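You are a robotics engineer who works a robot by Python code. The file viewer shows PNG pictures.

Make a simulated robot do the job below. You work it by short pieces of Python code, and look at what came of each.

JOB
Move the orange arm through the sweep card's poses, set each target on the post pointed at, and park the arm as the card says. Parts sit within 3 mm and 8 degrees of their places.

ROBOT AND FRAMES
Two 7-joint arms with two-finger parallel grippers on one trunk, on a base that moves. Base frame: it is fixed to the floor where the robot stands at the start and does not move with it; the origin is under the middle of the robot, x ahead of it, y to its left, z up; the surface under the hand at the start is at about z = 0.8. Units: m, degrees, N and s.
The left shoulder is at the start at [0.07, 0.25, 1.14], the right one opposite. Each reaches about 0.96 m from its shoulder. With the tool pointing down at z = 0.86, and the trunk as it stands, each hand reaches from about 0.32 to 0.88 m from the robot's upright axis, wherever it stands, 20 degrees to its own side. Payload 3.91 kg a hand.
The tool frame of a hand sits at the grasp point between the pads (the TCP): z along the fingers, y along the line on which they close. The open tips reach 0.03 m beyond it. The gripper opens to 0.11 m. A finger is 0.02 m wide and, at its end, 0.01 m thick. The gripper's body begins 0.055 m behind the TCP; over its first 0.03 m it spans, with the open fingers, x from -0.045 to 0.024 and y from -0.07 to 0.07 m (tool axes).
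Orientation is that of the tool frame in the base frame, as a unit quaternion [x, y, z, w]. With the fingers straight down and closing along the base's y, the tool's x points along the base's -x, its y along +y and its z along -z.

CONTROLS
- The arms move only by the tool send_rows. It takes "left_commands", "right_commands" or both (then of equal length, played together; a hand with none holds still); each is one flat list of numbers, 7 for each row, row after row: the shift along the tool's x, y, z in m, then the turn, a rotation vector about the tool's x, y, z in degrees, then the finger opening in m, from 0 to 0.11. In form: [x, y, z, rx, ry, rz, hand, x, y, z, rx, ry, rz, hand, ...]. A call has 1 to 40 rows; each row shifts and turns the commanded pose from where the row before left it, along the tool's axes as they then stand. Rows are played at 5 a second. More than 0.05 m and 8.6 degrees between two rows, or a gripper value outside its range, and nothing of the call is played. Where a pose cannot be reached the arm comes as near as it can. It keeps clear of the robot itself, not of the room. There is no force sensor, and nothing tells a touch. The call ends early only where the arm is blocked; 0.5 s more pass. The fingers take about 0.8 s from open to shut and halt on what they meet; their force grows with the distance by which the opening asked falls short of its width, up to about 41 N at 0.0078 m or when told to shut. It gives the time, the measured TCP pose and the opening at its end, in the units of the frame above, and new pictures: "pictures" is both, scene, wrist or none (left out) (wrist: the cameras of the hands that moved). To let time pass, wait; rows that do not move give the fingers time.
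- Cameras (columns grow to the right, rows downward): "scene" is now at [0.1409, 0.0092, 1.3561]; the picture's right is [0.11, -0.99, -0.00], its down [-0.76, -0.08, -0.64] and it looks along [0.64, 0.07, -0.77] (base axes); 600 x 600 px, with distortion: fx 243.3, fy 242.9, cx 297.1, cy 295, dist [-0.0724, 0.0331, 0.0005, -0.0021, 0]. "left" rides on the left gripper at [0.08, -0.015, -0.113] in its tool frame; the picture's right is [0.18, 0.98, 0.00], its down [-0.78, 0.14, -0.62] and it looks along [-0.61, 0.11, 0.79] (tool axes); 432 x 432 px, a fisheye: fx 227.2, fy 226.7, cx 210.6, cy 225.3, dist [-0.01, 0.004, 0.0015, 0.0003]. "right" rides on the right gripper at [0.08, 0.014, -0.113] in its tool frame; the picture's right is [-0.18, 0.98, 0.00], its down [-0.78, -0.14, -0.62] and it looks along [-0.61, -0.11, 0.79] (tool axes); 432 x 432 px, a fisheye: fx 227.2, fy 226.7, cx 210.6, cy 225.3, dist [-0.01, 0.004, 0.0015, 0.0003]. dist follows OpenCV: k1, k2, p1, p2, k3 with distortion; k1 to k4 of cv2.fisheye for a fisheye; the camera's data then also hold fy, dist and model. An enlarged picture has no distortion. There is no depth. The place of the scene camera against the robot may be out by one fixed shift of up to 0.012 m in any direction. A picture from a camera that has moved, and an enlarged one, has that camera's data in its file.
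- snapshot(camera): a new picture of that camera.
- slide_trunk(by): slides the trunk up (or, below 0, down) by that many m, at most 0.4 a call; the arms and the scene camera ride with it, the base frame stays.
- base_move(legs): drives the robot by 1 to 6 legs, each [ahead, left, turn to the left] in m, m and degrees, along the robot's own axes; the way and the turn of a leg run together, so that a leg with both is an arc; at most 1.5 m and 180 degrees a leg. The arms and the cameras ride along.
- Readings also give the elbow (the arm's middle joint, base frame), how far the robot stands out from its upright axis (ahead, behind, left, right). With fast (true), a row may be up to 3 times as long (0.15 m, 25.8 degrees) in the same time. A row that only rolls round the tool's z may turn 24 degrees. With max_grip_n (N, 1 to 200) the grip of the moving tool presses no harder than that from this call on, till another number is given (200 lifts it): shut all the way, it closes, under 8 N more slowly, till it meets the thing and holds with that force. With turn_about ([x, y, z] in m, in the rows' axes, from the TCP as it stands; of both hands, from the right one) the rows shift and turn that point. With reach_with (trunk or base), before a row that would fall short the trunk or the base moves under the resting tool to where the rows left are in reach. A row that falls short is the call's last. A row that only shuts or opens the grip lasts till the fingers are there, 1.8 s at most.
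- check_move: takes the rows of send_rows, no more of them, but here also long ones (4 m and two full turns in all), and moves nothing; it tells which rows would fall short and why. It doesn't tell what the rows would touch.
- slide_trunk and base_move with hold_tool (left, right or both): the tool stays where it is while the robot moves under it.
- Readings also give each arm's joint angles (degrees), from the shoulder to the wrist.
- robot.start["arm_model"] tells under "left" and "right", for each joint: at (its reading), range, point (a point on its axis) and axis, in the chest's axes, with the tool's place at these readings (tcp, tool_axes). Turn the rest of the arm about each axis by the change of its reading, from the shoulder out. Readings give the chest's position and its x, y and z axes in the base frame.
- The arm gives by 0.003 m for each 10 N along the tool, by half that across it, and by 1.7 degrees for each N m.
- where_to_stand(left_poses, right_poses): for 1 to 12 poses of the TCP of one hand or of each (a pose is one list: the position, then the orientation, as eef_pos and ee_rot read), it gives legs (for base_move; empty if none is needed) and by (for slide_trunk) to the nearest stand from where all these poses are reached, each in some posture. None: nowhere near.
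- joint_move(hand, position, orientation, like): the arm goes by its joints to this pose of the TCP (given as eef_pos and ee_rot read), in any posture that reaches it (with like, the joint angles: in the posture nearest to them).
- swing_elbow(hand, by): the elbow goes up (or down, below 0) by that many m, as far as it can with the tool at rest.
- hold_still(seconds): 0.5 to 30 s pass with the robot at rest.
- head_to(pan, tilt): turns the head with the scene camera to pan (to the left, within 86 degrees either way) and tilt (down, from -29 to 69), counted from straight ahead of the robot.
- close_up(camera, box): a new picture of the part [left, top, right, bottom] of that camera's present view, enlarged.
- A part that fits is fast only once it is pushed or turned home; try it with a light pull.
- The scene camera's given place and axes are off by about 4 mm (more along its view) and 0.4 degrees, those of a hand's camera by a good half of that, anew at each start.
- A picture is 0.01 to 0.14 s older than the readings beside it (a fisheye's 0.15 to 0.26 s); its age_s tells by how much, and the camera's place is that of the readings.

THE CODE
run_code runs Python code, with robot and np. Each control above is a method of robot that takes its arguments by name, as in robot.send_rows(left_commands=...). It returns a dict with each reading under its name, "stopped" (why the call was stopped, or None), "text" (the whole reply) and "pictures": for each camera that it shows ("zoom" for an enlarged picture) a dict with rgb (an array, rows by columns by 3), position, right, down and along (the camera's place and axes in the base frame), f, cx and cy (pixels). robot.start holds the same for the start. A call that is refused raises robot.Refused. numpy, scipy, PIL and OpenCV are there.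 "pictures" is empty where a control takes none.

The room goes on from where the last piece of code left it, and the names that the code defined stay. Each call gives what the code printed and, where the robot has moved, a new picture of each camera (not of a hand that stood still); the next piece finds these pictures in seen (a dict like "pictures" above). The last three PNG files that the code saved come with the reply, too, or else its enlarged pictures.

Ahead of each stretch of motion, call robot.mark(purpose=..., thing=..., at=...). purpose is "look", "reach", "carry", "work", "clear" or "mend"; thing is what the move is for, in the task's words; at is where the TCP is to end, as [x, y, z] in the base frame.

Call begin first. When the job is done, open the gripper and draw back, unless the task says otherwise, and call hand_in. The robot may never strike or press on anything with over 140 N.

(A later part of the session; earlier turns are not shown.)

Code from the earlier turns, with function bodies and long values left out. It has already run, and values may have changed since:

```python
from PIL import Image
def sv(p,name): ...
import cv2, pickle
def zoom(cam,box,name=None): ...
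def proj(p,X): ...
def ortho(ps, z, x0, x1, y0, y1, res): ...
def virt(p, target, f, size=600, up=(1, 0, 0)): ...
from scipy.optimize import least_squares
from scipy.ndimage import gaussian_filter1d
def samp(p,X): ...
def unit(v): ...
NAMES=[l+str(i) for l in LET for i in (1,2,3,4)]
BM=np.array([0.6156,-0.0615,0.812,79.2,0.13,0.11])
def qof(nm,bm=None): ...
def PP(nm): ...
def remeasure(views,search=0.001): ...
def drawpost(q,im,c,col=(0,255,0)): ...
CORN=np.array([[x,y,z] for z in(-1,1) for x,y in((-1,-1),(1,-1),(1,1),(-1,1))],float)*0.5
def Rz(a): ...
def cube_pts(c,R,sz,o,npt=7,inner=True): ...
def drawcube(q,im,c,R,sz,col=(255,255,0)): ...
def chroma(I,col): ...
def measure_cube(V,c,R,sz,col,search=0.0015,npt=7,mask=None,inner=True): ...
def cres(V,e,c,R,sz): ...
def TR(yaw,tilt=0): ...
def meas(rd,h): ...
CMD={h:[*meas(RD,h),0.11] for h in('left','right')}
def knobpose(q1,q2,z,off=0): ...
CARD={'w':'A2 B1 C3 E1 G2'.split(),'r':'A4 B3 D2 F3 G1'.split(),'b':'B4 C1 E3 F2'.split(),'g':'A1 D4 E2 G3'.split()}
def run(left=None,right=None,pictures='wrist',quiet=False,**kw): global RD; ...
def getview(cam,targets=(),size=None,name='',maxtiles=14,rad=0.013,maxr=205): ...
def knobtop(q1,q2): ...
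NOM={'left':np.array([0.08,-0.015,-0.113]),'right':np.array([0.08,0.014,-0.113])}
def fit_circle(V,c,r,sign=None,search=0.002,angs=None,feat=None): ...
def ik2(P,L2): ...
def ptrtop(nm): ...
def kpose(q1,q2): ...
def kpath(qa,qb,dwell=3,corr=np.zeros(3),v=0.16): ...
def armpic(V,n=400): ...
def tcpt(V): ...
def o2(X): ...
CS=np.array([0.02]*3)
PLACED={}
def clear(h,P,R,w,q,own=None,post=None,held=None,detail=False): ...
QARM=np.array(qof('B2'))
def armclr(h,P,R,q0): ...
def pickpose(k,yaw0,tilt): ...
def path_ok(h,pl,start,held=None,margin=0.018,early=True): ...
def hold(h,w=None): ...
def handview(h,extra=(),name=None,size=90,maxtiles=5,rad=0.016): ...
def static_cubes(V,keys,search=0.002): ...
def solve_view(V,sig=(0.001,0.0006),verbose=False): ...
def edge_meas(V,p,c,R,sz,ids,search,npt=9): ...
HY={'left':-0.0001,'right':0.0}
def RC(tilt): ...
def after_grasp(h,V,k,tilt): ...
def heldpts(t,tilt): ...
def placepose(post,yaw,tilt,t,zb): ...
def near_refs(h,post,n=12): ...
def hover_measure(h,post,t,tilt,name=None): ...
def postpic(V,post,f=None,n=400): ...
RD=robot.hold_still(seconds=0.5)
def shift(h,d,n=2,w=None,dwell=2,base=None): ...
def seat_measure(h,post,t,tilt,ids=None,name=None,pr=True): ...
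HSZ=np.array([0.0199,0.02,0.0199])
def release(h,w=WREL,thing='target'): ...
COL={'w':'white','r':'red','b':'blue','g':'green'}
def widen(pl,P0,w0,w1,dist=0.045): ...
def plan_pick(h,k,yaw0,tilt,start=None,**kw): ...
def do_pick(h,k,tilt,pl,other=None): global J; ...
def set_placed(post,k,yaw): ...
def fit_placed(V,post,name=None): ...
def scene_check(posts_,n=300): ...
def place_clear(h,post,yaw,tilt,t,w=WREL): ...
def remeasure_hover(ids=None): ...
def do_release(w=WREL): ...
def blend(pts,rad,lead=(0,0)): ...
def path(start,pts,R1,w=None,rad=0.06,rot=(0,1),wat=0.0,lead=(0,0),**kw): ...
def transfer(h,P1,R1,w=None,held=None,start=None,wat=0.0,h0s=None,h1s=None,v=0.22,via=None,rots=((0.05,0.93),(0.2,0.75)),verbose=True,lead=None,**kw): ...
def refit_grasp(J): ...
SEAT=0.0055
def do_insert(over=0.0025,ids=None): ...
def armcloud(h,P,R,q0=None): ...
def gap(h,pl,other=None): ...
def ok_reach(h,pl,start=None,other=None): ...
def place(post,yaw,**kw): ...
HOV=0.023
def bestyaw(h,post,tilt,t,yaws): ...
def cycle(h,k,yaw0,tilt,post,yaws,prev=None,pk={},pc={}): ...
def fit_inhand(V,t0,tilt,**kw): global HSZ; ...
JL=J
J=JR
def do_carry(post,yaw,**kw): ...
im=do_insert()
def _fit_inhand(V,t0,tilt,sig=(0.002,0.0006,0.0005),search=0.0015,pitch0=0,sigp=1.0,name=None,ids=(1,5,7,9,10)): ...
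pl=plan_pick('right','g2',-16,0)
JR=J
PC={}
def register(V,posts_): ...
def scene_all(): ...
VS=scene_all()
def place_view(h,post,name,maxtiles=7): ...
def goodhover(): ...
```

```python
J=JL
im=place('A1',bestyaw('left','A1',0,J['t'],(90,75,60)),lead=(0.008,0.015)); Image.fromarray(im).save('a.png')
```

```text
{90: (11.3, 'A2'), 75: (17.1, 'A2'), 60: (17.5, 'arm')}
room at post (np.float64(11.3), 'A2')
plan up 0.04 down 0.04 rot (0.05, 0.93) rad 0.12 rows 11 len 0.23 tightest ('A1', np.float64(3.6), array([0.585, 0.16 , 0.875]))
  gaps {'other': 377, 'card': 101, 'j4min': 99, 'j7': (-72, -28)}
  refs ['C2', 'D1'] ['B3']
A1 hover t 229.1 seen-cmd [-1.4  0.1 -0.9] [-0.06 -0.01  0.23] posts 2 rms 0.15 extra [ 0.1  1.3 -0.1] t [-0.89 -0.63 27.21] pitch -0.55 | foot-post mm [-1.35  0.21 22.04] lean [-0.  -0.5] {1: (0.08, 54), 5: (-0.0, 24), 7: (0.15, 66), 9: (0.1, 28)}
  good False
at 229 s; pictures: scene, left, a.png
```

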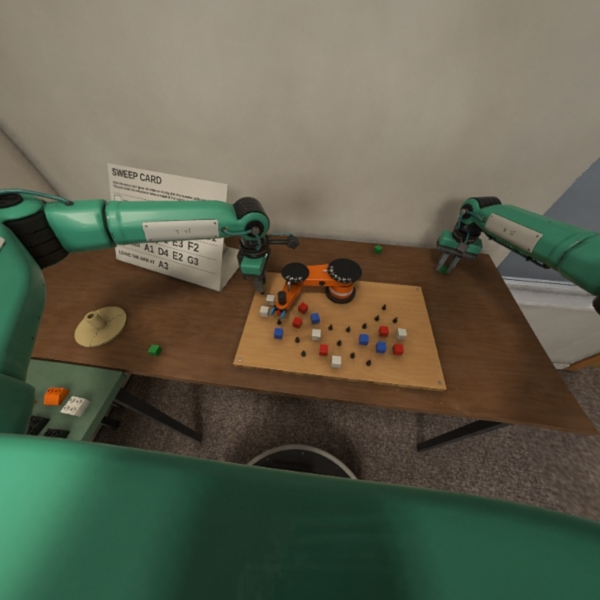

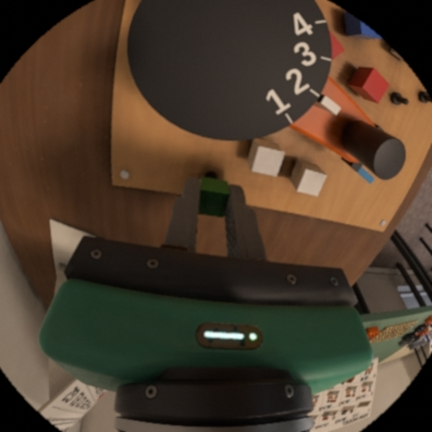

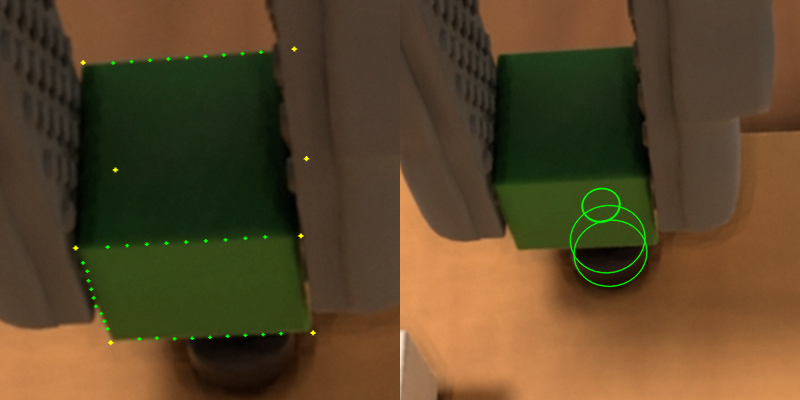

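```python
def measure_cube(V,c,R,sz,col,search=0.0015,npt=7,mask=None,inner=True):
    p=V.best(c,0.014)
    if p is None: return None
    o,Rc=V.pose(); L,P,T,m,S,ID=cube_pts(c,R,sz,o,npt,inner)
    e1=unit(np.cross(c-o,[0.01,0.02,1])); px=0.001/np.linalg.norm(np.diff(proj(p,np.array([c,c+0.001*e1])),axis=0))
    st=max(0.00003,min(0.0001,px/3)); k=int(max(search,1.5*px)/st); pad=int(max(0.0007,1.5*px)/st); ss=np.arange(-k-pad,k+pad+1)*st
    I=np.mean([samp(p,P[:,None]+ss[None,:,None]*m[:,None]+t*T[:,None]) for t in np.linspace(-0.0008,0.0008,5)],0)
    I=gaussian_filter1d(I,max(1,0.5*px/st),axis=1); G=np.linalg.norm(np.gradient(I,axis=1),axis=-1); ch=chroma(I,col)
    lp=np.roll(ch,pad,1)-np.roll(ch,-pad,1); wgt=np.where(S[:,None],np.clip(lp/0.06,0.3 if col=='w' else 0.02,1),1)
    Gw=(G*wgt)[:,pad:-pad]*np.exp(-0.5*(ss[pad:-pad]/(1.3*k*st))**2); am=Gw.argmax(1); s0=ss[pad:-pad][am]
    win=np.abs(ss[None]-s0[:,None])<=max(1.2*px,0.0003)
    Gm=G*win; Gp=np.clip(Gm-0.5*Gm.max(1,keepdims=True),0,None); s=(Gp*ss).sum(1)/np.maximum(Gp.sum(1),1e-9)
    ar=np.arange(len(P)); ci=I[ar,am]; co=I[ar,am+2*pad]; con=np.linalg.norm(ci-co,axis=1)
    thr={'r':0.33,'g':0.02,'b':0.0,'w':-0.30}[col]
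    ok=(am>0)&(am<Gw.shape[1]-1)&(con>10)&(chroma(ci,col)>thr)&(S|(chroma(co,col)>thr))
    if ok.sum()<6: return None
    nn=unit(np.cross(P+s[:,None]*m-o,T)); nn*=np.sign((nn*m).sum(1))[:,None]
    return dict(L=L[ok],n=(nn@Rc.T)[ok],S=S[ok],px=px,frac=ok.mean(),E=(P+s[:,None]*m)[ok],ID=ID[ok],con=con[ok])
im=remeasure_hover(); print(goodhover())
V=J['VH']; q=virt(V.pics(),PP('A2')+[0.0,0.01,0.012],1100,600,up=(0,1,0)); im2=q['rgb'].copy()
for k in('A2','B1'): drawcube(q,im2,*PC[k],CS)
drawpost(q,im2,PP('A1')); Image.fromarray(im2).save('b.png'); Image.fromarray(im).save('a.png')
```

```text
refs ['C2', 'D1'] ['A2', 'B1', 'B3']
A1 hover t 229.1 seen-cmd [-1.1  0.2 -0.7] [-0.06 -0.01  0.21] posts 2 rms 0.12 extra [-0.2  1.4 -0.3] t [-0.87 -0.63 27.21] pitch -0.56 | foot-post mm [-1.1   0.21 22.22] lean [-0.  -0.5] {1: (0.09, 55), 5: (0.01, 25), 7: (0.16, 67), 9: (0.09, 28)}
True
at 229 s; pictures: b.png, a.png
```

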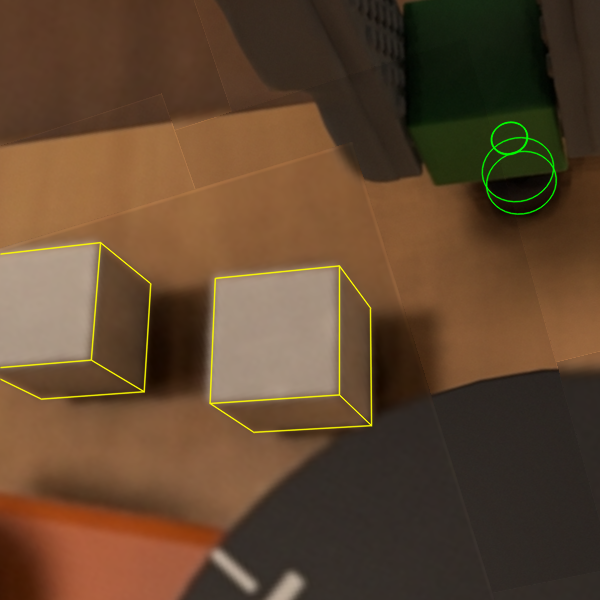

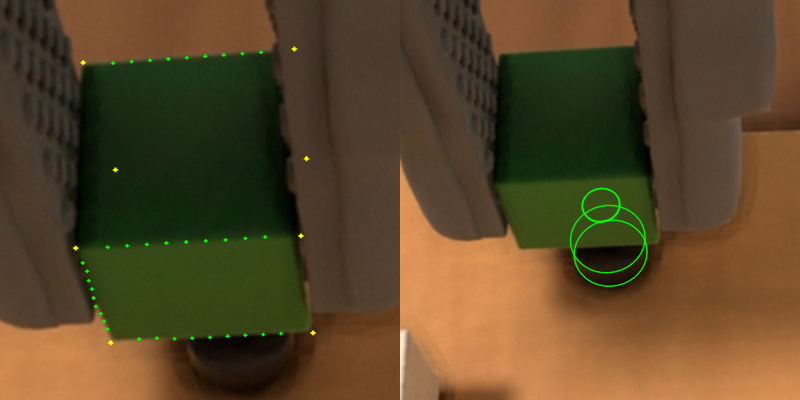

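```python
im=do_insert()
if J['seated']:
    do_release()
    cycle('left','g4',87,0,'D4',(90,0,45),prev='A1',pk=dict(lead=(0.018,0.02)),pc=dict(lead=(0.008,0.012)))
else: Image.fromarray(im).save('a.png')
```

```text
refs ['C2'] ['A2', 'B1', 'B3']
A1 seen-cmd [-1.3  0.8  1.5] read-cmd [0.7 0.8 2.4] posts 1 t [-0.94 -0.54 27.38] pitch -0.46 | foot-post mm [-0.28  0.6   5.04] lean [ 0.  -0.2] {1: 0.1, 7: 0.14, 9: 0.03} chest 1.1432
  seated True
plan up 0.04 down 0.055 rot (0.05, 0.93) rad 0.12 rows 12 len 0.371 tightest ('A1', np.float64(4.1), array([0.585, 0.16 , 0.867]))
  gaps {'other': 377, 'card': 103, 'j4min': 99, 'j7': (-45, -28)}
g4 t 234.4 w 0.0184 read-cmd [-1.1  1.3  2.2] prior [ 1.34 -1.28 29.19] fit [ 0.78 -0.5  29.36] pitch -0.48 {1: (0.07, 46), 5: (0.28, 47), 7: (0.11, 35), 9: (0.02, 64)} q [86.1, 84.8, -107.5, 131.7, -105.0, 74.6, -44.1]
  A1 g3 ('off mm', [0.0, 0.4, -0.4], 'lean', [-0.4, -0.6], 'yaw', np.float64(89.5), [np.float64(0.7)])
{90: (14.6, 'D3'), 0: (12.7, 'E3'), 45: (13.6, 'E4')}
room at post (np.float64(14.6), 'D3')
plan up 0.055 down 0.07 rot (0.05, 0.93) rad 0.12 rows 18 len 0.558 tightest ('D4', np.float64(3.6), array([ 0.485, -0.083,  0.877]))
  gaps {'other': 186, 'card': 186, 'j4min': 97, 'j7': (-45, 0)}
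  refs ['C4', 'E2', 'E4', 'F1', 'F4', 'G4'] ['F3', 'E1']
D4 hover t 238.9 seen-cmd [ 0.6 -0.4  0.3] [0.22 0.07 0.27] posts 6 rms 0.09 extra [ 0.3 -0.2 -0.7] t [ 0.65 -0.58 29.44] pitch -0.49 | foot-post mm [ 0.61  0.01 23.2 ] lean [ 0.1 -0.7] {1: (0.06, 41), 5: (0.13, 18), 7: (0.15, 89), 9: (0.12, 45)}
  good True
  refs ['C4', 'E2', 'E4', 'F1', 'F4', 'G4'] ['F3', 'E1']
D4 seen-cmd [0.5 0.3 2.9] read-cmd [1.  0.1 2.6] posts 6 t [ 0.64 -0.5  29.54] pitch -0.66 | foot-post mm [-0.09  0.57  5.49] lean [-0.  -0.8] {1: 0.1, 7: 0.11, 9: 0.0} chest 1.1444
  seated True
at 240 s; pictures: scene, left, b.png, a.png
```

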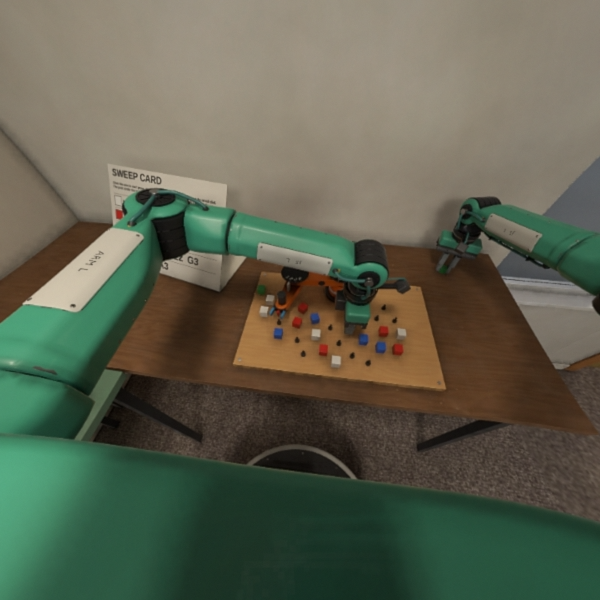

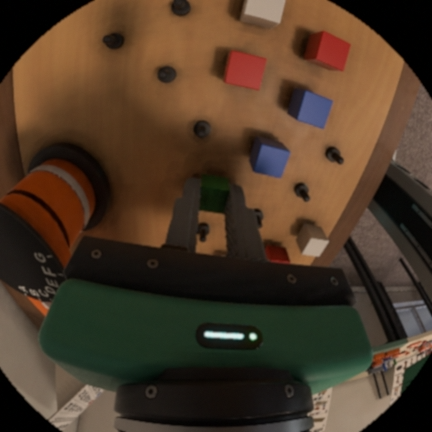

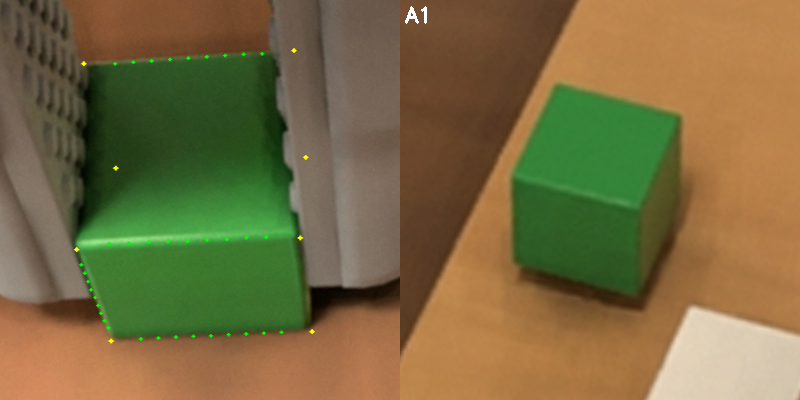

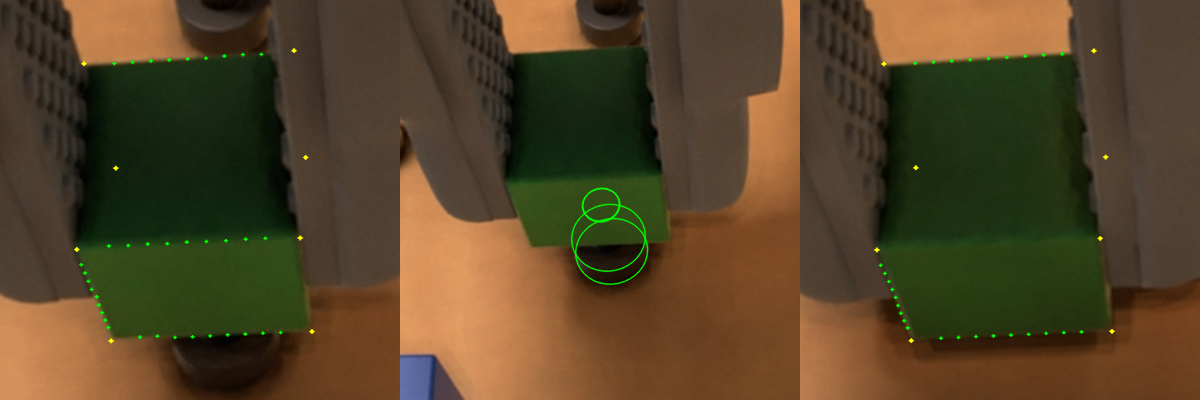

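```python
do_release(); OFF=0
Pk,Rk,_=knobpose(*qof('B2'),0.958,OFF)
pl=transfer('left',Pk,Rk,w=0.045,wat=0.3,h0s=[0.09,0.11,0.13],h1s=[0.003,0.02],lead=(0.02,0)); ok_reach('left',pl)
yE=bestyaw('right','E2',0,JR['t'],(0,-20,-45,-90))
print(gap('right',[(*placepose('E2',yE,0,JR['t'],z),0.03) for z in(0.005,0.06,0.1)],other=pl[-1]))
robot.mark(purpose='reach',thing='orange arm knob',at=Pk.round(4).tolist())
run(left=pl+[pl[-1]]*2,pictures='both')
ims,VS=scene_check(['D4','A1'],400); register(VS,['D4','A1']); Image.fromarray(np.hstack(ims)).save('b.png')
```

```text
plan up 0.09 down 0.003 rot (0.05, 0.93) rad 0.12 rows 19 len 0.238 tightest ('D4', np.float64(3.8), array([ 0.485, -0.083,  0.868]))
  gaps {'other': 185, 'card': 188, 'j4min': 97, 'j7': (-118, -1)}
{0: (8.2, 'F1'), -20: (9.6, 'F1'), -45: (7.1, 'F1'), -90: (7.0, 'E3')}
{'other': 67, 'card': 398, 'j4min': 125, 'j7': (-87, -85)}
left t 245.3 n 21 at [0.5123 0.0882 0.9593] err mm [-0.5  0.1  1.3] deg [ 0.11 -0.02  0.39] w 0.0449 q [93.3, 32.4, -93.3, 111.6, -88.2, 87.5, -116.4] chest z 1.1479
  D4 g4 ('off mm', [0.1, 0.3, -0.4], 'lean', [-0.4, -0.3], 'yaw', np.float64(88.8), [np.float64(0.8)])
  A1 g3 ('off mm', [0.1, 0.4, -0.8], 'lean', [-0.9, -0.5], 'yaw', np.float64(88.7), [np.float64(0.75)])
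D4 [-0.2, 0.4, -0.2]; A1 [-0.6, 0.3, 0.1];
at 245 s; pictures: scene, left, b.png
```

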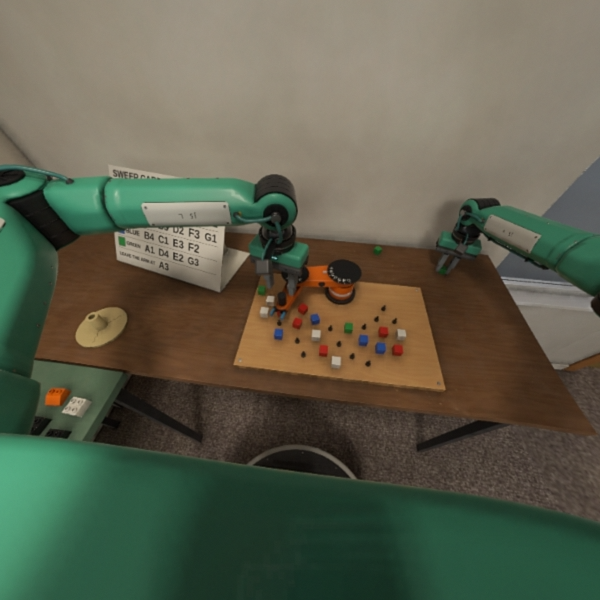

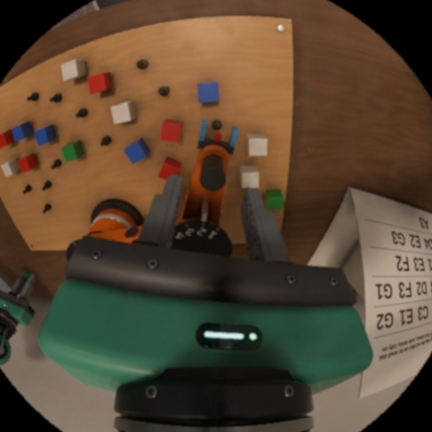

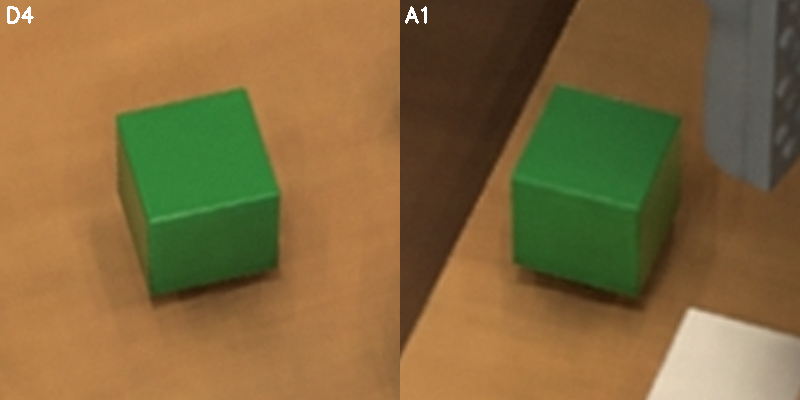

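```python
J=JR
im=place('E2',0,lead=(0.008,0.012)); Image.fromarray(im).save('a.png')
```

```text
room at post (np.float64(8.2), 'F1')
plan up 0.04 down 0.04 rot (0.05, 0.93) rad 0.12 rows 17 len 0.509 tightest ('E2', np.float64(3.6), array([ 0.415, -0.093,  0.872]))
  gaps {'other': 71, 'card': 397, 'j4min': 49, 'j7': (-150, -87)}
  refs ['A3', 'B2', 'C2', 'C4', 'D1', 'D3', 'F1'] ['E1', 'D2', 'F2', 'C3']
E2 hover t 249.6 seen-cmd [-0.  -1.5 -1.9] [ 0.44 -0.05 -0.28] posts 7 rms 0.09 extra [-0.5  0.7 -1.9] t [ 1.51 -0.   24.67] pitch -0.29 | foot-post mm [ 0.01 -1.18 20.96] lean [-0.3 -0.4] {1: (0.15, 76), 5: (0.49, 35), 7: (0.3, 41), 10: (0.04, 28)}
  good False
at 250 s; pictures: scene, right, a.png
```

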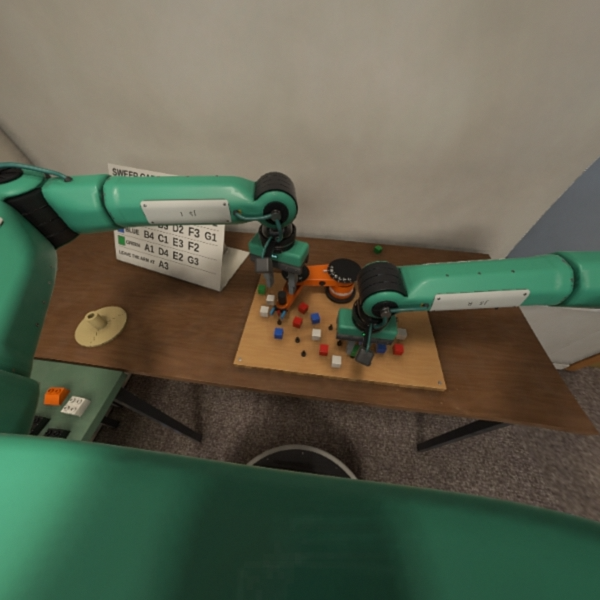

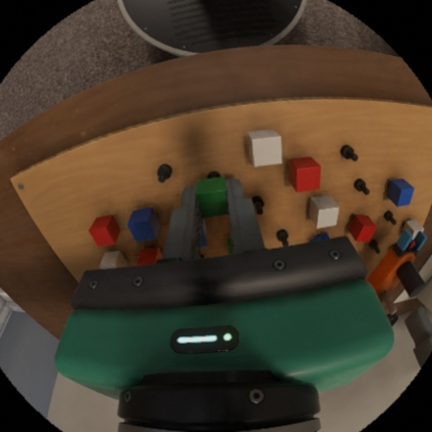

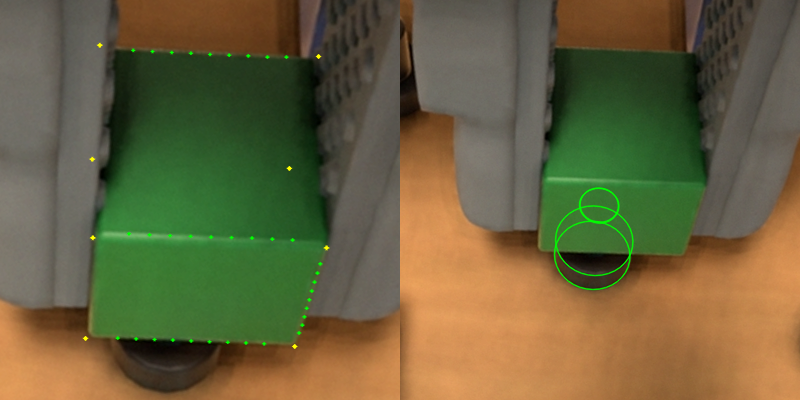

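```python
p0=meas(RD,'right')[0]; RD=robot.hold_still(seconds=0.5); print(p0,meas(RD,'right')[0])
J['t']=J['t']+[-0.0003,0,0.0006]
im=remeasure_hover(); print(goodhover()); Image.fromarray(im).save('a.png')
```

```text
[ 0.4149 -0.0957  0.8694] [ 0.415  -0.0958  0.8695]
  refs ['A3', 'B2', 'C2', 'C4', 'D1', 'D3', 'F1'] ['E1', 'D2', 'F2', 'C3']
E2 hover t 250.1 seen-cmd [-0.  -1.6 -1.7] [ 0.43 -0.06 -0.29] posts 7 rms 0.09 extra [-0.4  0.8 -2. ] t [ 1.2  -0.04 25.23] pitch -0.19 | foot-post mm [ 0.34 -1.27 20.58] lean [-0.3 -0.4] {1: (0.12, 73), 5: (0.49, 35), 7: (0.24, 40), 10: (0.01, 27)}
False
at 250 s; pictures: scene, a.png
```

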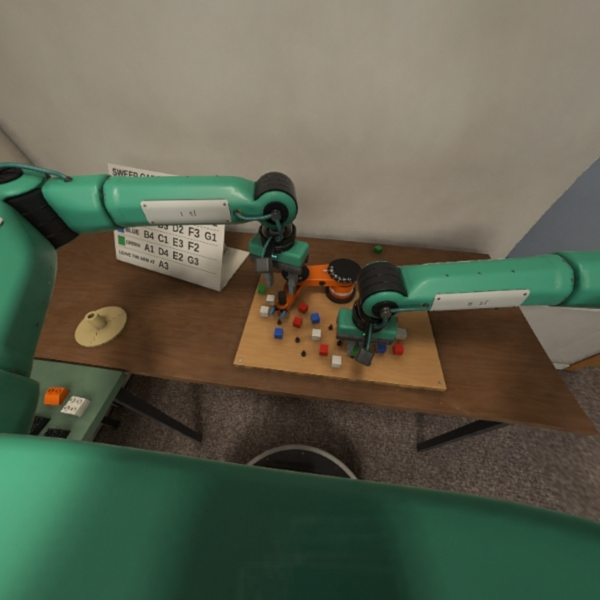

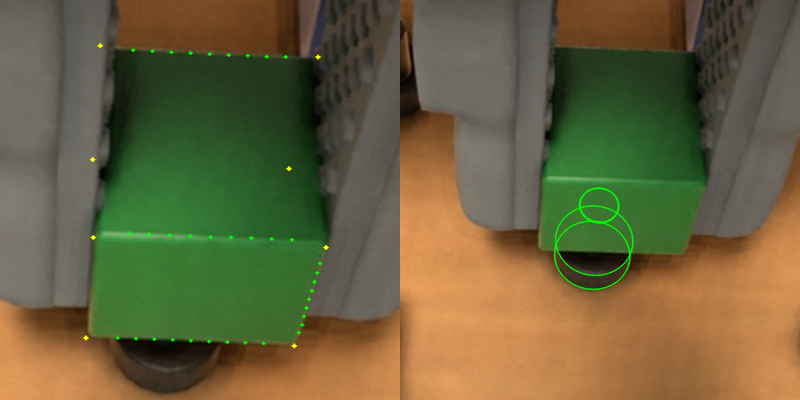

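```python
im=do_insert()
if J['seated']:
    do_release(0.028)
    pl=plan_pick('right','g1',-48,25,lead=(0.018,0.025)); print('wall',min(clear('right',P,R,0.042,QARM,detail=True)['wall'] for P,R,w in pl))
    do_pick('right','g1',25,pl)
    ims,VS=scene_check(['E2'],400); register(VS,['E2']); im=np.hstack([im,J['im']]+ims)
Image.fromarray(im).save('a.png')
```

```text
refs ['A3', 'B2', 'C2', 'F1'] ['E1', 'D2', 'F2', 'C3']
E2 seen-cmd [ 0.3 -0.8  0.4] read-cmd [ 0.4 -1.5 -0.2] posts 4 t [ 1.09 -0.04 25.36] pitch -0.54 | foot-post mm [0.43 0.53 4.96] lean [-0.6 -0.1] {1: 0.12, 7: 0.13, 10: 0.03} chest 1.146
  seated True
plan up 0.11 down 0.13 rot (0.05, 0.93) rad 0.12 rows 17 len 0.579 tightest ('E2', np.float64(3.8), array([ 0.415, -0.093,  0.865]))
  gaps {'other': 61, 'card': 331, 'j4min': 46, 'j7': (-94, -86)}
wall 0.02222796563326268
g1 t 256.9 w 0.0192 read-cmd [ 1.3  2.4 -0.7] prior [ 0.03 -2.54 27.18] fit [-1.69 -0.07 27.31] pitch 0.02 {1: (-0.05, 50), 5: (-0.23, 25), 7: (-0.07, 55), 10: (-0.01, 34)} q [84.6, 12.2, -104.5, 47.2, -109.0, 73.2, -90.0]
  E2 g2 ('off mm', [0.2, 0.4, -0.2], 'lean', [0.2, -0.1], 'yaw', np.float64(-1.3), [np.float64(0.66)])
E2 [0.1, 0.5, -0.6];
at 257 s; pictures: scene, right, a.png
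```

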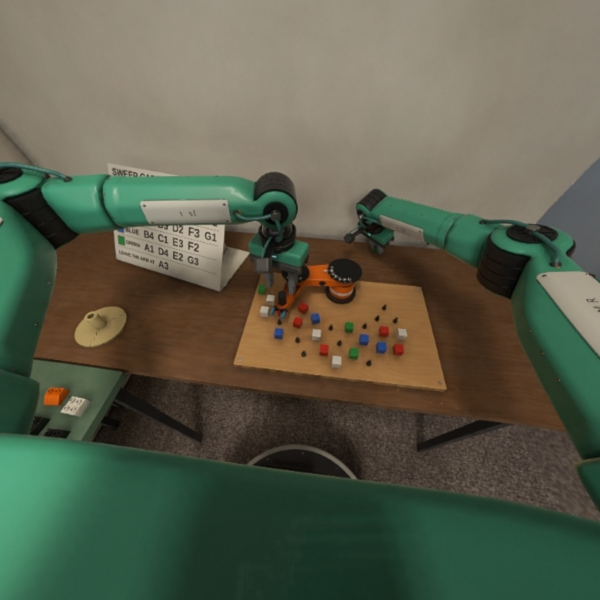

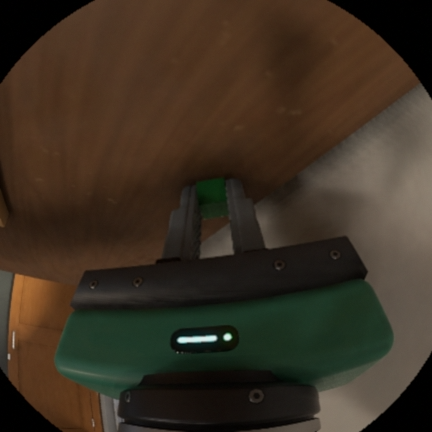

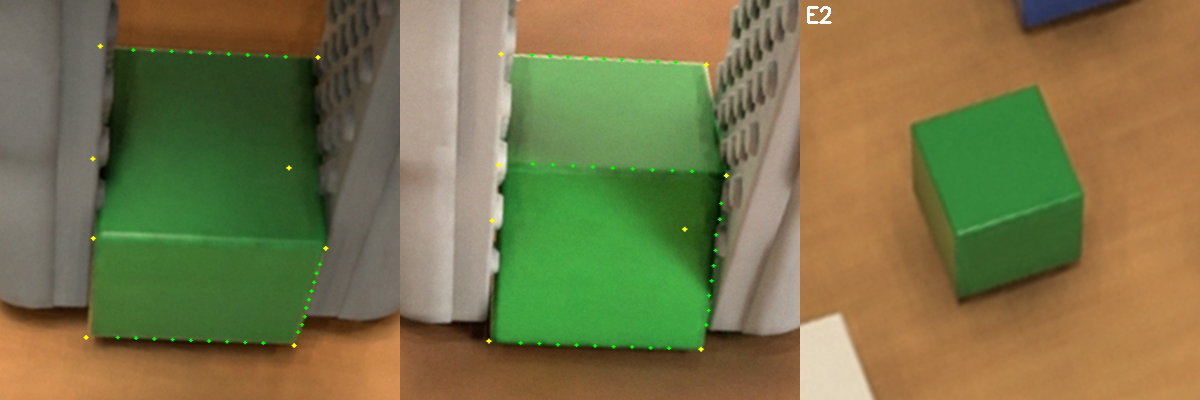

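```python
im=place('G3',bestyaw('right','G3',25,J['t'],(0,-48,-90)),lead=(0.012,0.012)); Image.fromarray(im).save('a.png')
```

```text
{0: (14.8, 'F3'), -48: (5.6, 'G2'), -90: (-3.6, 'arm')}
room at post (np.float64(14.8), 'F3')
plan up 0.055 down 0.04 rot (0.05, 0.93) rad 0.12 rows 13 len 0.364 tightest ('G3', np.float64(3.6), array([ 0.514, -0.209,  0.872]))
  gaps {'other': 123, 'card': 331, 'j4min': 46, 'j7': (-100, -89)}
  refs ['C4', 'D3', 'E4', 'F4'] ['G1', 'G2', 'F3', 'E3']
G3 hover t 260.4 seen-cmd [-0.3  0.3 -0.7] [0.18 0.02 0.04] posts 4 rms 0.08 extra [-0.4 -0.4 -1. ] t [-1.63 -0.04 27.28] pitch -0.1 | foot-post mm [-0.4   0.4  22.32] lean [-0.1 -0.2] {1: (-0.05, 36), 5: (0.07, 26), 7: (-0.03, 127), 10: (0.01, 25)}
  good True
  refs ['E4', 'F4'] ['G1', 'G2', 'F3', 'E3']
G3 seen-cmd [-0.   0.9  1.6] read-cmd [0.9 0.4 0.5] posts 2 t [-1.48 -0.02 27.18] pitch -0.13 | foot-post mm [0.18 0.51 5.28] lean [-0.2  0. ] {1: -0.06, 7: -0.06, 10: 0.01} chest 1.1432
  seated True
at 262 s; pictures: scene, right, a.png
```

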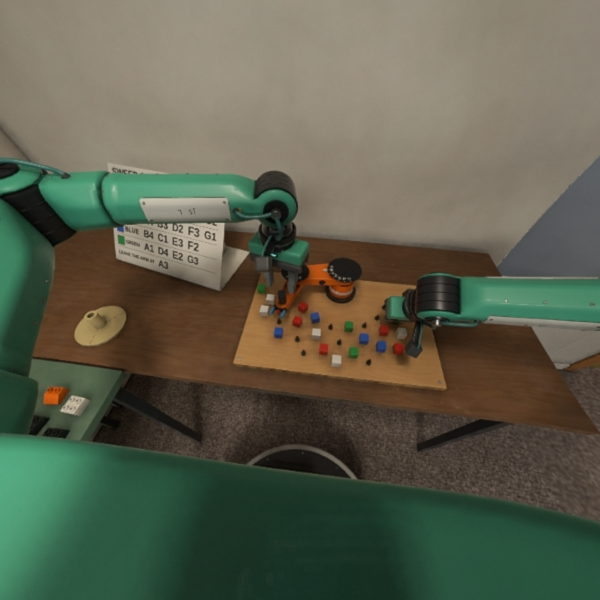

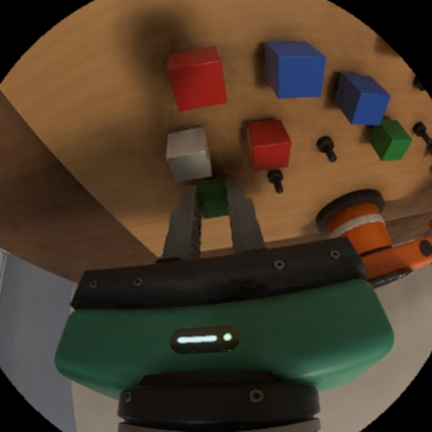

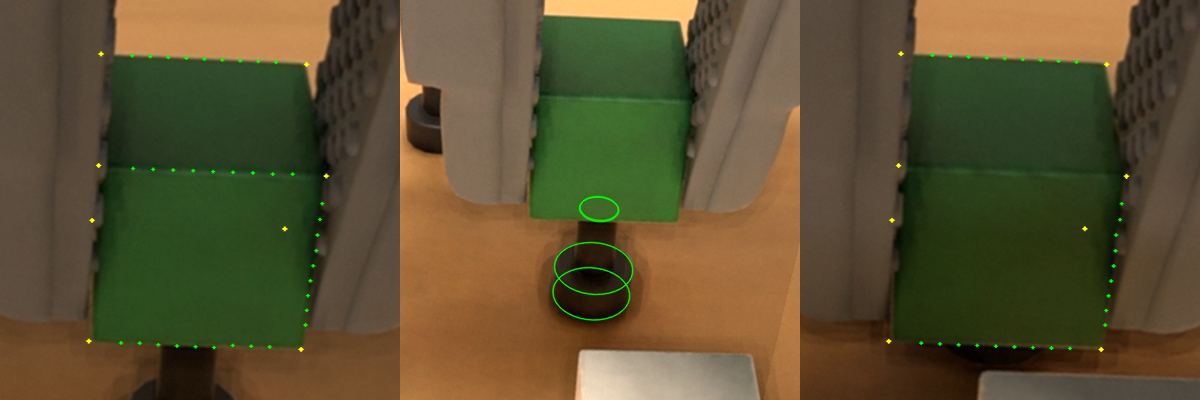

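```python
do_release()
P0,R0_,w=hold('right'); PE=np.array([0.52,-0.33,1.02])
pr=path(CMD['right'],[P0+[0,0,0.09],PE],TR(0,10),w=0.08,wat=0.3,rad=0.1,lead=(0.025,0)); print(path_ok('right',pr,CMD['right'],early=False)); ok_reach('right',pr)
robot.mark(purpose='clear',thing='green target on post G3',at=PE.tolist())
run(right=pr+[pr[-1]],pictures='both')
ims,VS=scene_check(['G3'],400); register(VS,['G3'])
def knob_view(nm):
    P,R=CMD['left'][:2]; foot=P+0.5*R@NOM['left']
    cs=sorted(PC,key=lambda k:np.linalg.norm((PP(k)-foot)[:2]))[:7]; ns=sorted([k for k in NAMES if k not in PLACED],key=lambda k:np.linalg.norm((PP(k)-foot)[:2]))[:6]
    V=getview('left',[knobtop(*qof(nm)),ptrtop(nm)]+[PP(n)+[0,0,0.008] for n in ns]+[PC[k][0] for k in cs],size=100,maxtiles=7,rad=0.018); V.skip=set(PLACED); V.nm=nm
    for sr in(0.003,0.001):
        remeasure([V],sr); V.C=[]
        for k in cs:
            e=measure_cube(V,*PC[k],CS,PLACED[k][0][0],min(sr,0.002))
            if e is not None and e['frac']>0.65: V.C.append((*PC[k],e,k))
        solve_view(V,sig=(0.001,0.001))
    k0=knobtop(*qof(nm)); k0[2]=BM[2]+0.0903; kc=fit_circle(V,k0,0.011,search=0.003); pc=fit_circle(V,ptrtop(nm),0.0033,search=0.0015); P,R=tcpt(V)
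    print(nm,'refs',list(V.E),[c[3] for c in V.C],'rms',round(V.rms,2),'seen-cmd',(1000*(P-V.cmd[0])).round(1),'knob',kc,'dq knob',(np.array(ik2(kc[0],0.084))-qof(nm)).round(2),'dq pointer',(np.array(ik2(pc[0],0.11))-qof(nm)).round(2),'r',round(1000*pc[1],1),'knob in tool',(1000*R.T@(kc[0]-P)).round(1))
    return V,kc
VK,kc=knob_view('B2'); Image.fromarray(np.hstack([armpic(VK)]+ims)).save('a.png')
```

```text
(np.float64(0.002), 'G3', np.float64(4.4), array([ 0.514, -0.21 ,  0.852]))
  gaps {'other': 166, 'card': 483, 'j4min': 118, 'j7': (-128, -99)}
right t 265.4 n 10 at [ 0.5206 -0.3283  1.0176] err mm [ 0.6  1.7 -2.4] deg [ 0.35  0.13 -0.08] w 0.0797 q [110.4, 66.0, -104.0, 119.0, -88.5, 83.8, -127.3] chest z 1.1448
  G3 g1 ('off mm', [0.3, 0.2, -0.5], 'lean', [0.2, -0.3], 'yaw', np.float64(-1.3), [np.float64(0.83)])
G3 [-0.1, 0.4, -0.6]; 
B2 refs ['B2', 'C2', 'C4', 'D1', 'D3', 'E4', 'F1', 'F4', 'G4'] ['C1', 'B3', 'B1', 'A4', 'A2', 'B4', 'C3'] rms 0.09 seen-cmd [ 0.  -0.1  1.6] knob (array([0.51343401, 0.08826636, 0.90494187]), np.float64(0.010967440660537292), np.float64(4.716419259785758e-05)) dq knob [-0.26  0.24] dq pointer [ 0.02 -0.11] r 3.4 knob in tool [-0.6  0.3 54.6]
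at 265 s; pictures: scene, right, a.png
```

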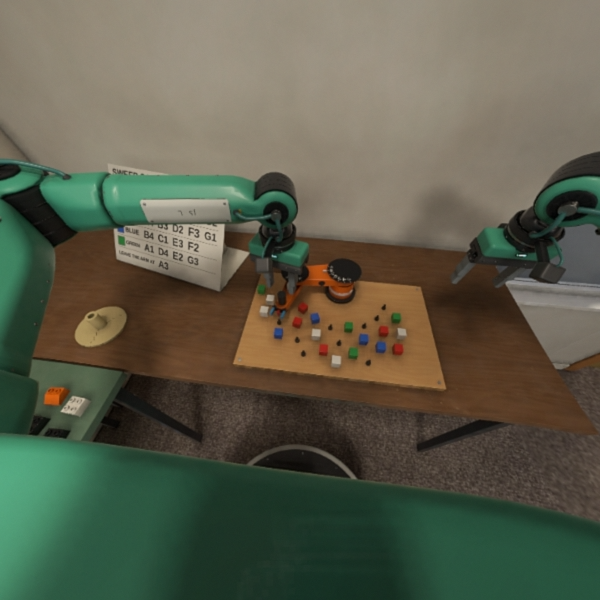

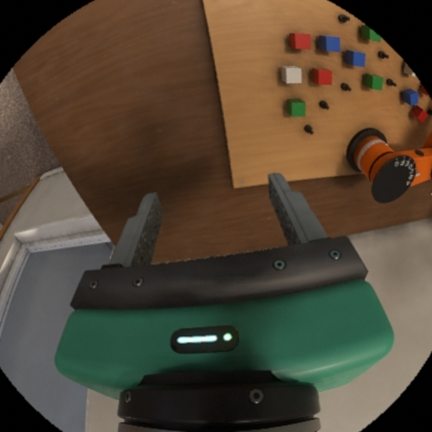

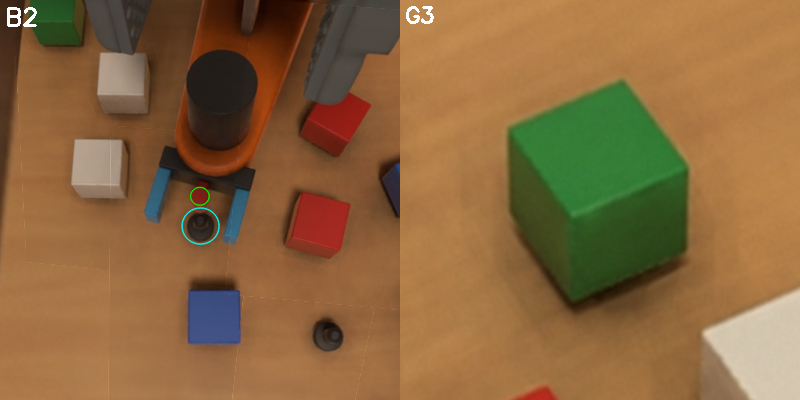

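```python
CMD['left'][0]=tcpt(VK)[0].copy(); ZK=BM[2]+0.097
KT=np.array([0,-0.0003,0]); Pk,Rk=kpose(*qof('B2'))
pl=path(CMD['left'],[Pk],Rk,v=0.1,ramp=0.5)+[(Pk,Rk,0.0)]
robot.mark(purpose='reach',thing='orange arm knob',at=Pk.round(4).tolist())
run(left=pl,pictures='none',max_grip_n=25)
VK,kc=knob_view('B2'); P,R=tcpt(VK); KT=(R.T@(kc[0]-P))*[1,1,0]; print(KT)
assert 0.02<RD['left_width']<0.024 and np.abs(KT).max()<0.005
CMD['left'][0]=CMD['left'][0]+0.7*(P-VK.cmd[0])*[1,1,0]
pl=kpath(qof('B2'),qof('A3'),dwell=3,v=0.08); ok_reach('left',pl)
robot.mark(purpose='work',thing='park orange arm at A3',at=pl[-1][0].round(4).tolist())
run(left=pl,pictures='both'); QNOW=QARM=np.array(qof('A3'))
VK,kc=knob_view('A3'); Image.fromarray(armpic(VK,600)).save('a.png')
```

```text
left t 267.8 n 6 at [0.5117 0.0877 0.9125] err mm [-1.2 -0.7  0.9] deg [0.16 0.32 0.5 ] w 0.0218 q [90.5, 31.9, -96.8, 111.0, -92.0, 84.0, -116.4] chest z 1.1447
B2 refs ['B2', 'C2', 'C4', 'D1', 'D3', 'E4', 'F4', 'G4'] ['C1', 'B3', 'B1', 'A4', 'A2', 'B4', 'C3'] rms 0.07 seen-cmd [-0.4 -0.8  0.4] knob (array([0.51359718, 0.08724914, 0.90494187]), np.float64(0.010913853801084925), np.float64(0.00021211849317387274)) dq knob [-0.47  1.22] dq pointer [-0.11  0.8 ] r 3.5 knob in tool [-1.1 -0.1  7.1]
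[-0.00114631 -0.0001043   0.        ]
  gaps {'other': 280, 'card': 169, 'j4min': 102, 'j7': (-118, -117)}
left t 269.7 n 9 at [0.5554 0.0798 0.9124] err mm [ 0.2 -0.8  0.8] deg [ 0.16  0.45 -0.01] w 0.0218 q [90.0, 29.2, -96.1, 102.5, -91.1, 84.3, -117.5] chest z 1.1448
A3 refs ['A3', 'B2', 'C2', 'C4', 'D1', 'D3', 'E4', 'F4', 'G4'] ['A4', 'B1', 'A2', 'C1', 'B4', 'C3'] rms 0.09 seen-cmd [0.7 0.  0.3] knob (array([0.55691435, 0.0801258 , 0.90494187]), np.float64(0.01079816637438921), np.float64(0.0001765602261400266)) dq knob [-0.29  0.33] dq pointer [ 0.12 -0.04] r 3.5 knob in tool [-1.1 -0.3  7. ]
at 270 s; pictures: scene, left, a.png
```

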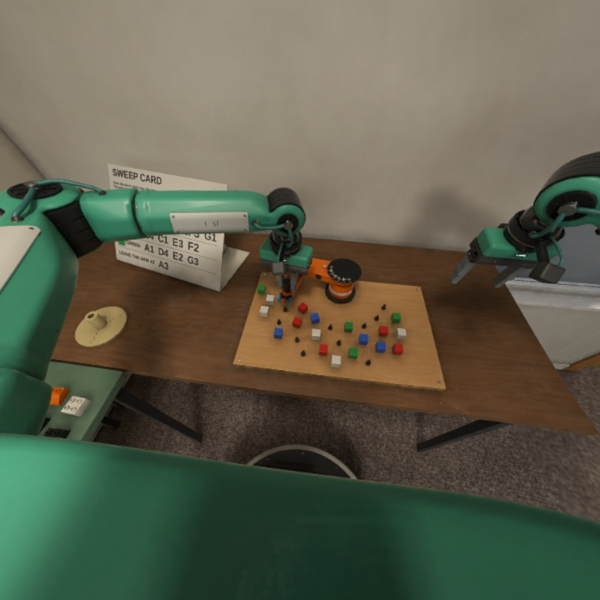

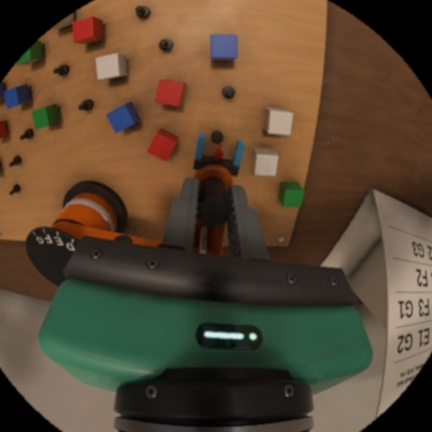

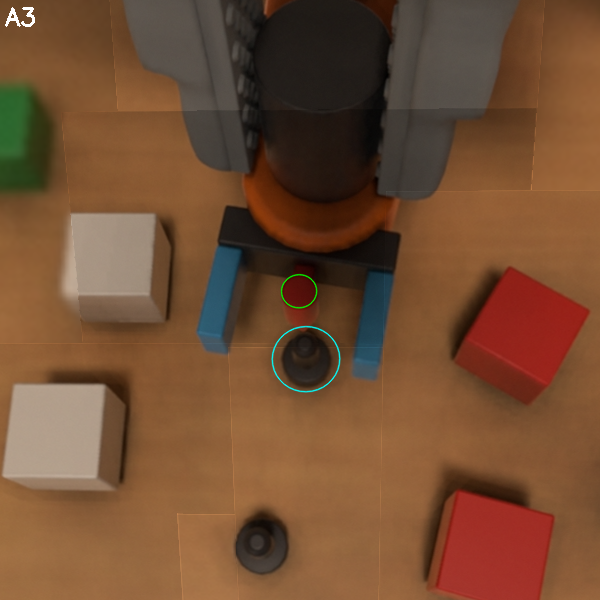

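```python
release('left',0.05,'orange arm knob')
P0,R0_,w=hold('left'); PE=np.array([0.53,0.21,1.07])
pl=path(CMD['left'],[P0+[0,0,0.09],PE],TR(0),w=0.08,wat=0.35,rad=0.1,lead=(0.035,0)); print(path_ok('left',pl,CMD['left'],early=False)); ok_reach('left',pl)
robot.mark(purpose='clear',thing='orange arm knob',at=PE.tolist())
run(left=pl+[pl[-1]]*3,pictures='both')
VS=scene_all(); vs=[VS]
for h in('left','right'):
    V=getview(h,[PP(p)+[0,0,0.012] for p in NAMES],rad=0.02,maxtiles=8,size=80,maxr=215); V.skip=set(PLACED); remeasure([V],0.003); solve_view(V); vs.append(V); print(h,len(V.E))
for col,ps in CARD.items():
    for p in ps:
        f=fit_placed(vs,p); print(COL[col],p,PLACED[p][0],'off mm',f['d'].round(1).tolist(),'lean',f['lean'].round(1).tolist(),len(f['frac']))
pc=fit_circle(VS,ptrtop('A3'),0.0033,search=0.0015); print('pointer dq',(np.array(ik2(pc[0],0.11))-qof('A3')).round(2))
z=zoom('scene',[245,240,415,380]); im=z['rgb'].copy(); q=VS.cp(z)
for n in NAMES: cv2.putText(im,n,tuple((proj(q,PP(n))+[-10,24]).astype(int)),0,0.45,(255,255,255),1,cv2.LINE_AA)
Image.fromarray(im).save('a.png'); sv(zoom('scene',[270,240,370,320]),'b.png'); sv(zoom('scene',[60,150,260,370]),'c.png')
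```

```text
(np.float64(0.003010756132826649), 'arm', np.float64(10.0), array([0.555, 0.081, 0.912]))
  gaps {'other': 279, 'card': 171, 'j4min': 102, 'j7': (-118, -116)}
left t 272.8 n 12 at [0.53   0.2117 1.0698] err mm [ 0.   1.7 -0.2] deg [-0.11 -0.    0.23] w 0.0797 q [103.0, 47.7, -88.5, 110.8, -78.0, 97.1, -115.9] chest z 1.1466
left 10
right 4
white A2 w4 off mm [0.2, -0.2, 0.1] lean [-0.1, -0.5] 2
white B1 w3 off mm [-0.4, 0.3, 0.0] lean [-0.0, -0.3] 2
white C3 w5 off mm [0.1, 0.4, 0.0] lean [-0.0, 0.3] 2
white E1 w2 off mm [0.3, -0.3, 0.1] lean [-1.5, -0.6] 2
white G2 w1 off mm [0.1, 0.3, 0.1] lean [-0.4, -0.1] 3
red A4 r5 off mm [0.2, -0.5, -0.0] lean [0.5, -0.6] 2
red B3 r1 off mm [0.4, -0.5, 0.0] lean [0.2, -0.6] 2
red D2 r2 off mm [-0.2, -0.1, -0.2] lean [-0.7, -0.2] 2
red F3 r3 off mm [0.6, -0.3, 0.0] lean [-0.5, -1.5] 3
red G1 r4 off mm [0.5, -0.4, -0.0] lean [-0.3, -0.1] 3
blue B4 b1 off mm [0.4, -0.3, -0.1] lean [0.2, -0.4] 2
blue C1 b2 off mm [-0.4, 0.4, 0.0] lean [0.7, -0.1] 2
blue E3 b4 off mm [0.6, 0.2, -0.1] lean [-0.6, -1.2] 3
blue F2 b3 off mm [0.5, 0.2, 0.0] lean [-0.7, -0.2] 3
green A1 g3 off mm [-0.4, 0.3, -0.1] lean [-0.5, -0.5] 2
green D4 g4 off mm [-0.1, 0.4, -0.1] lean [-0.2, -0.7] 3
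green E2 g2 off mm [0.1, 0.4, -0.2] lean [-0.2, 0.7] 2
green G3 g1 off mm [-0.0, 0.5, 0.1] lean [-0.2, -0.4] 3
pointer dq [ 0.09 -0.04]
at 273 s; pictures: scene, left, a.png, b.png, c.png
```

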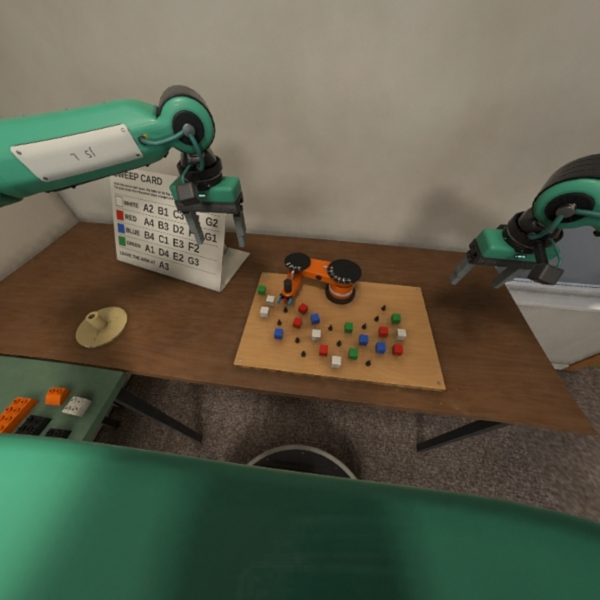

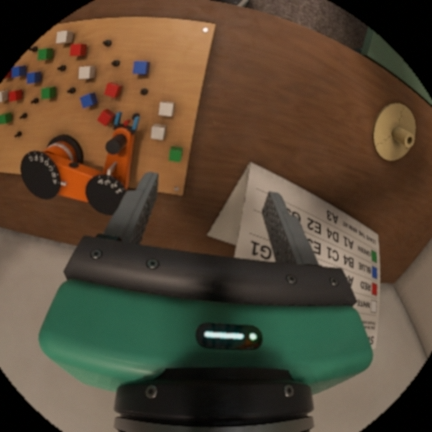

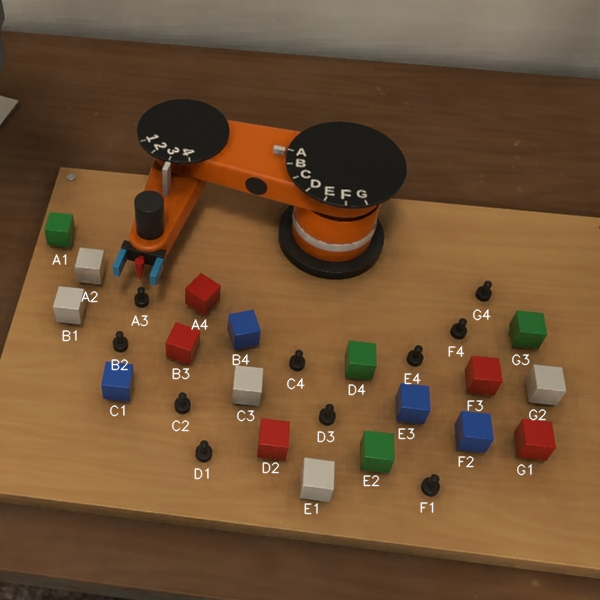

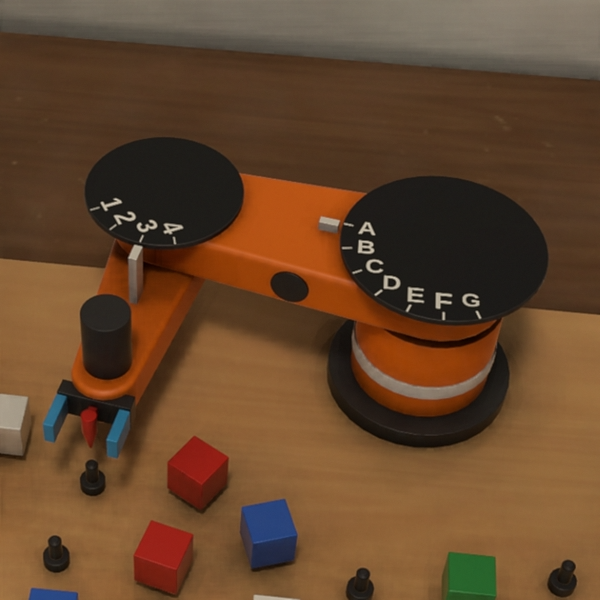

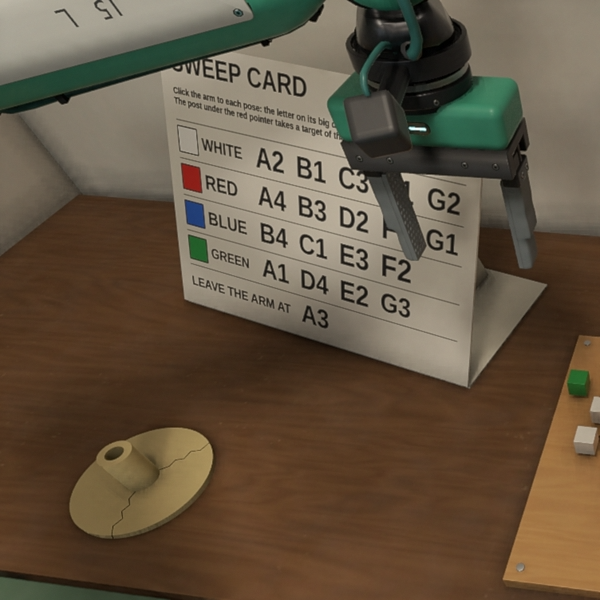

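Request:
hand_in()

```text
Handed in.
```

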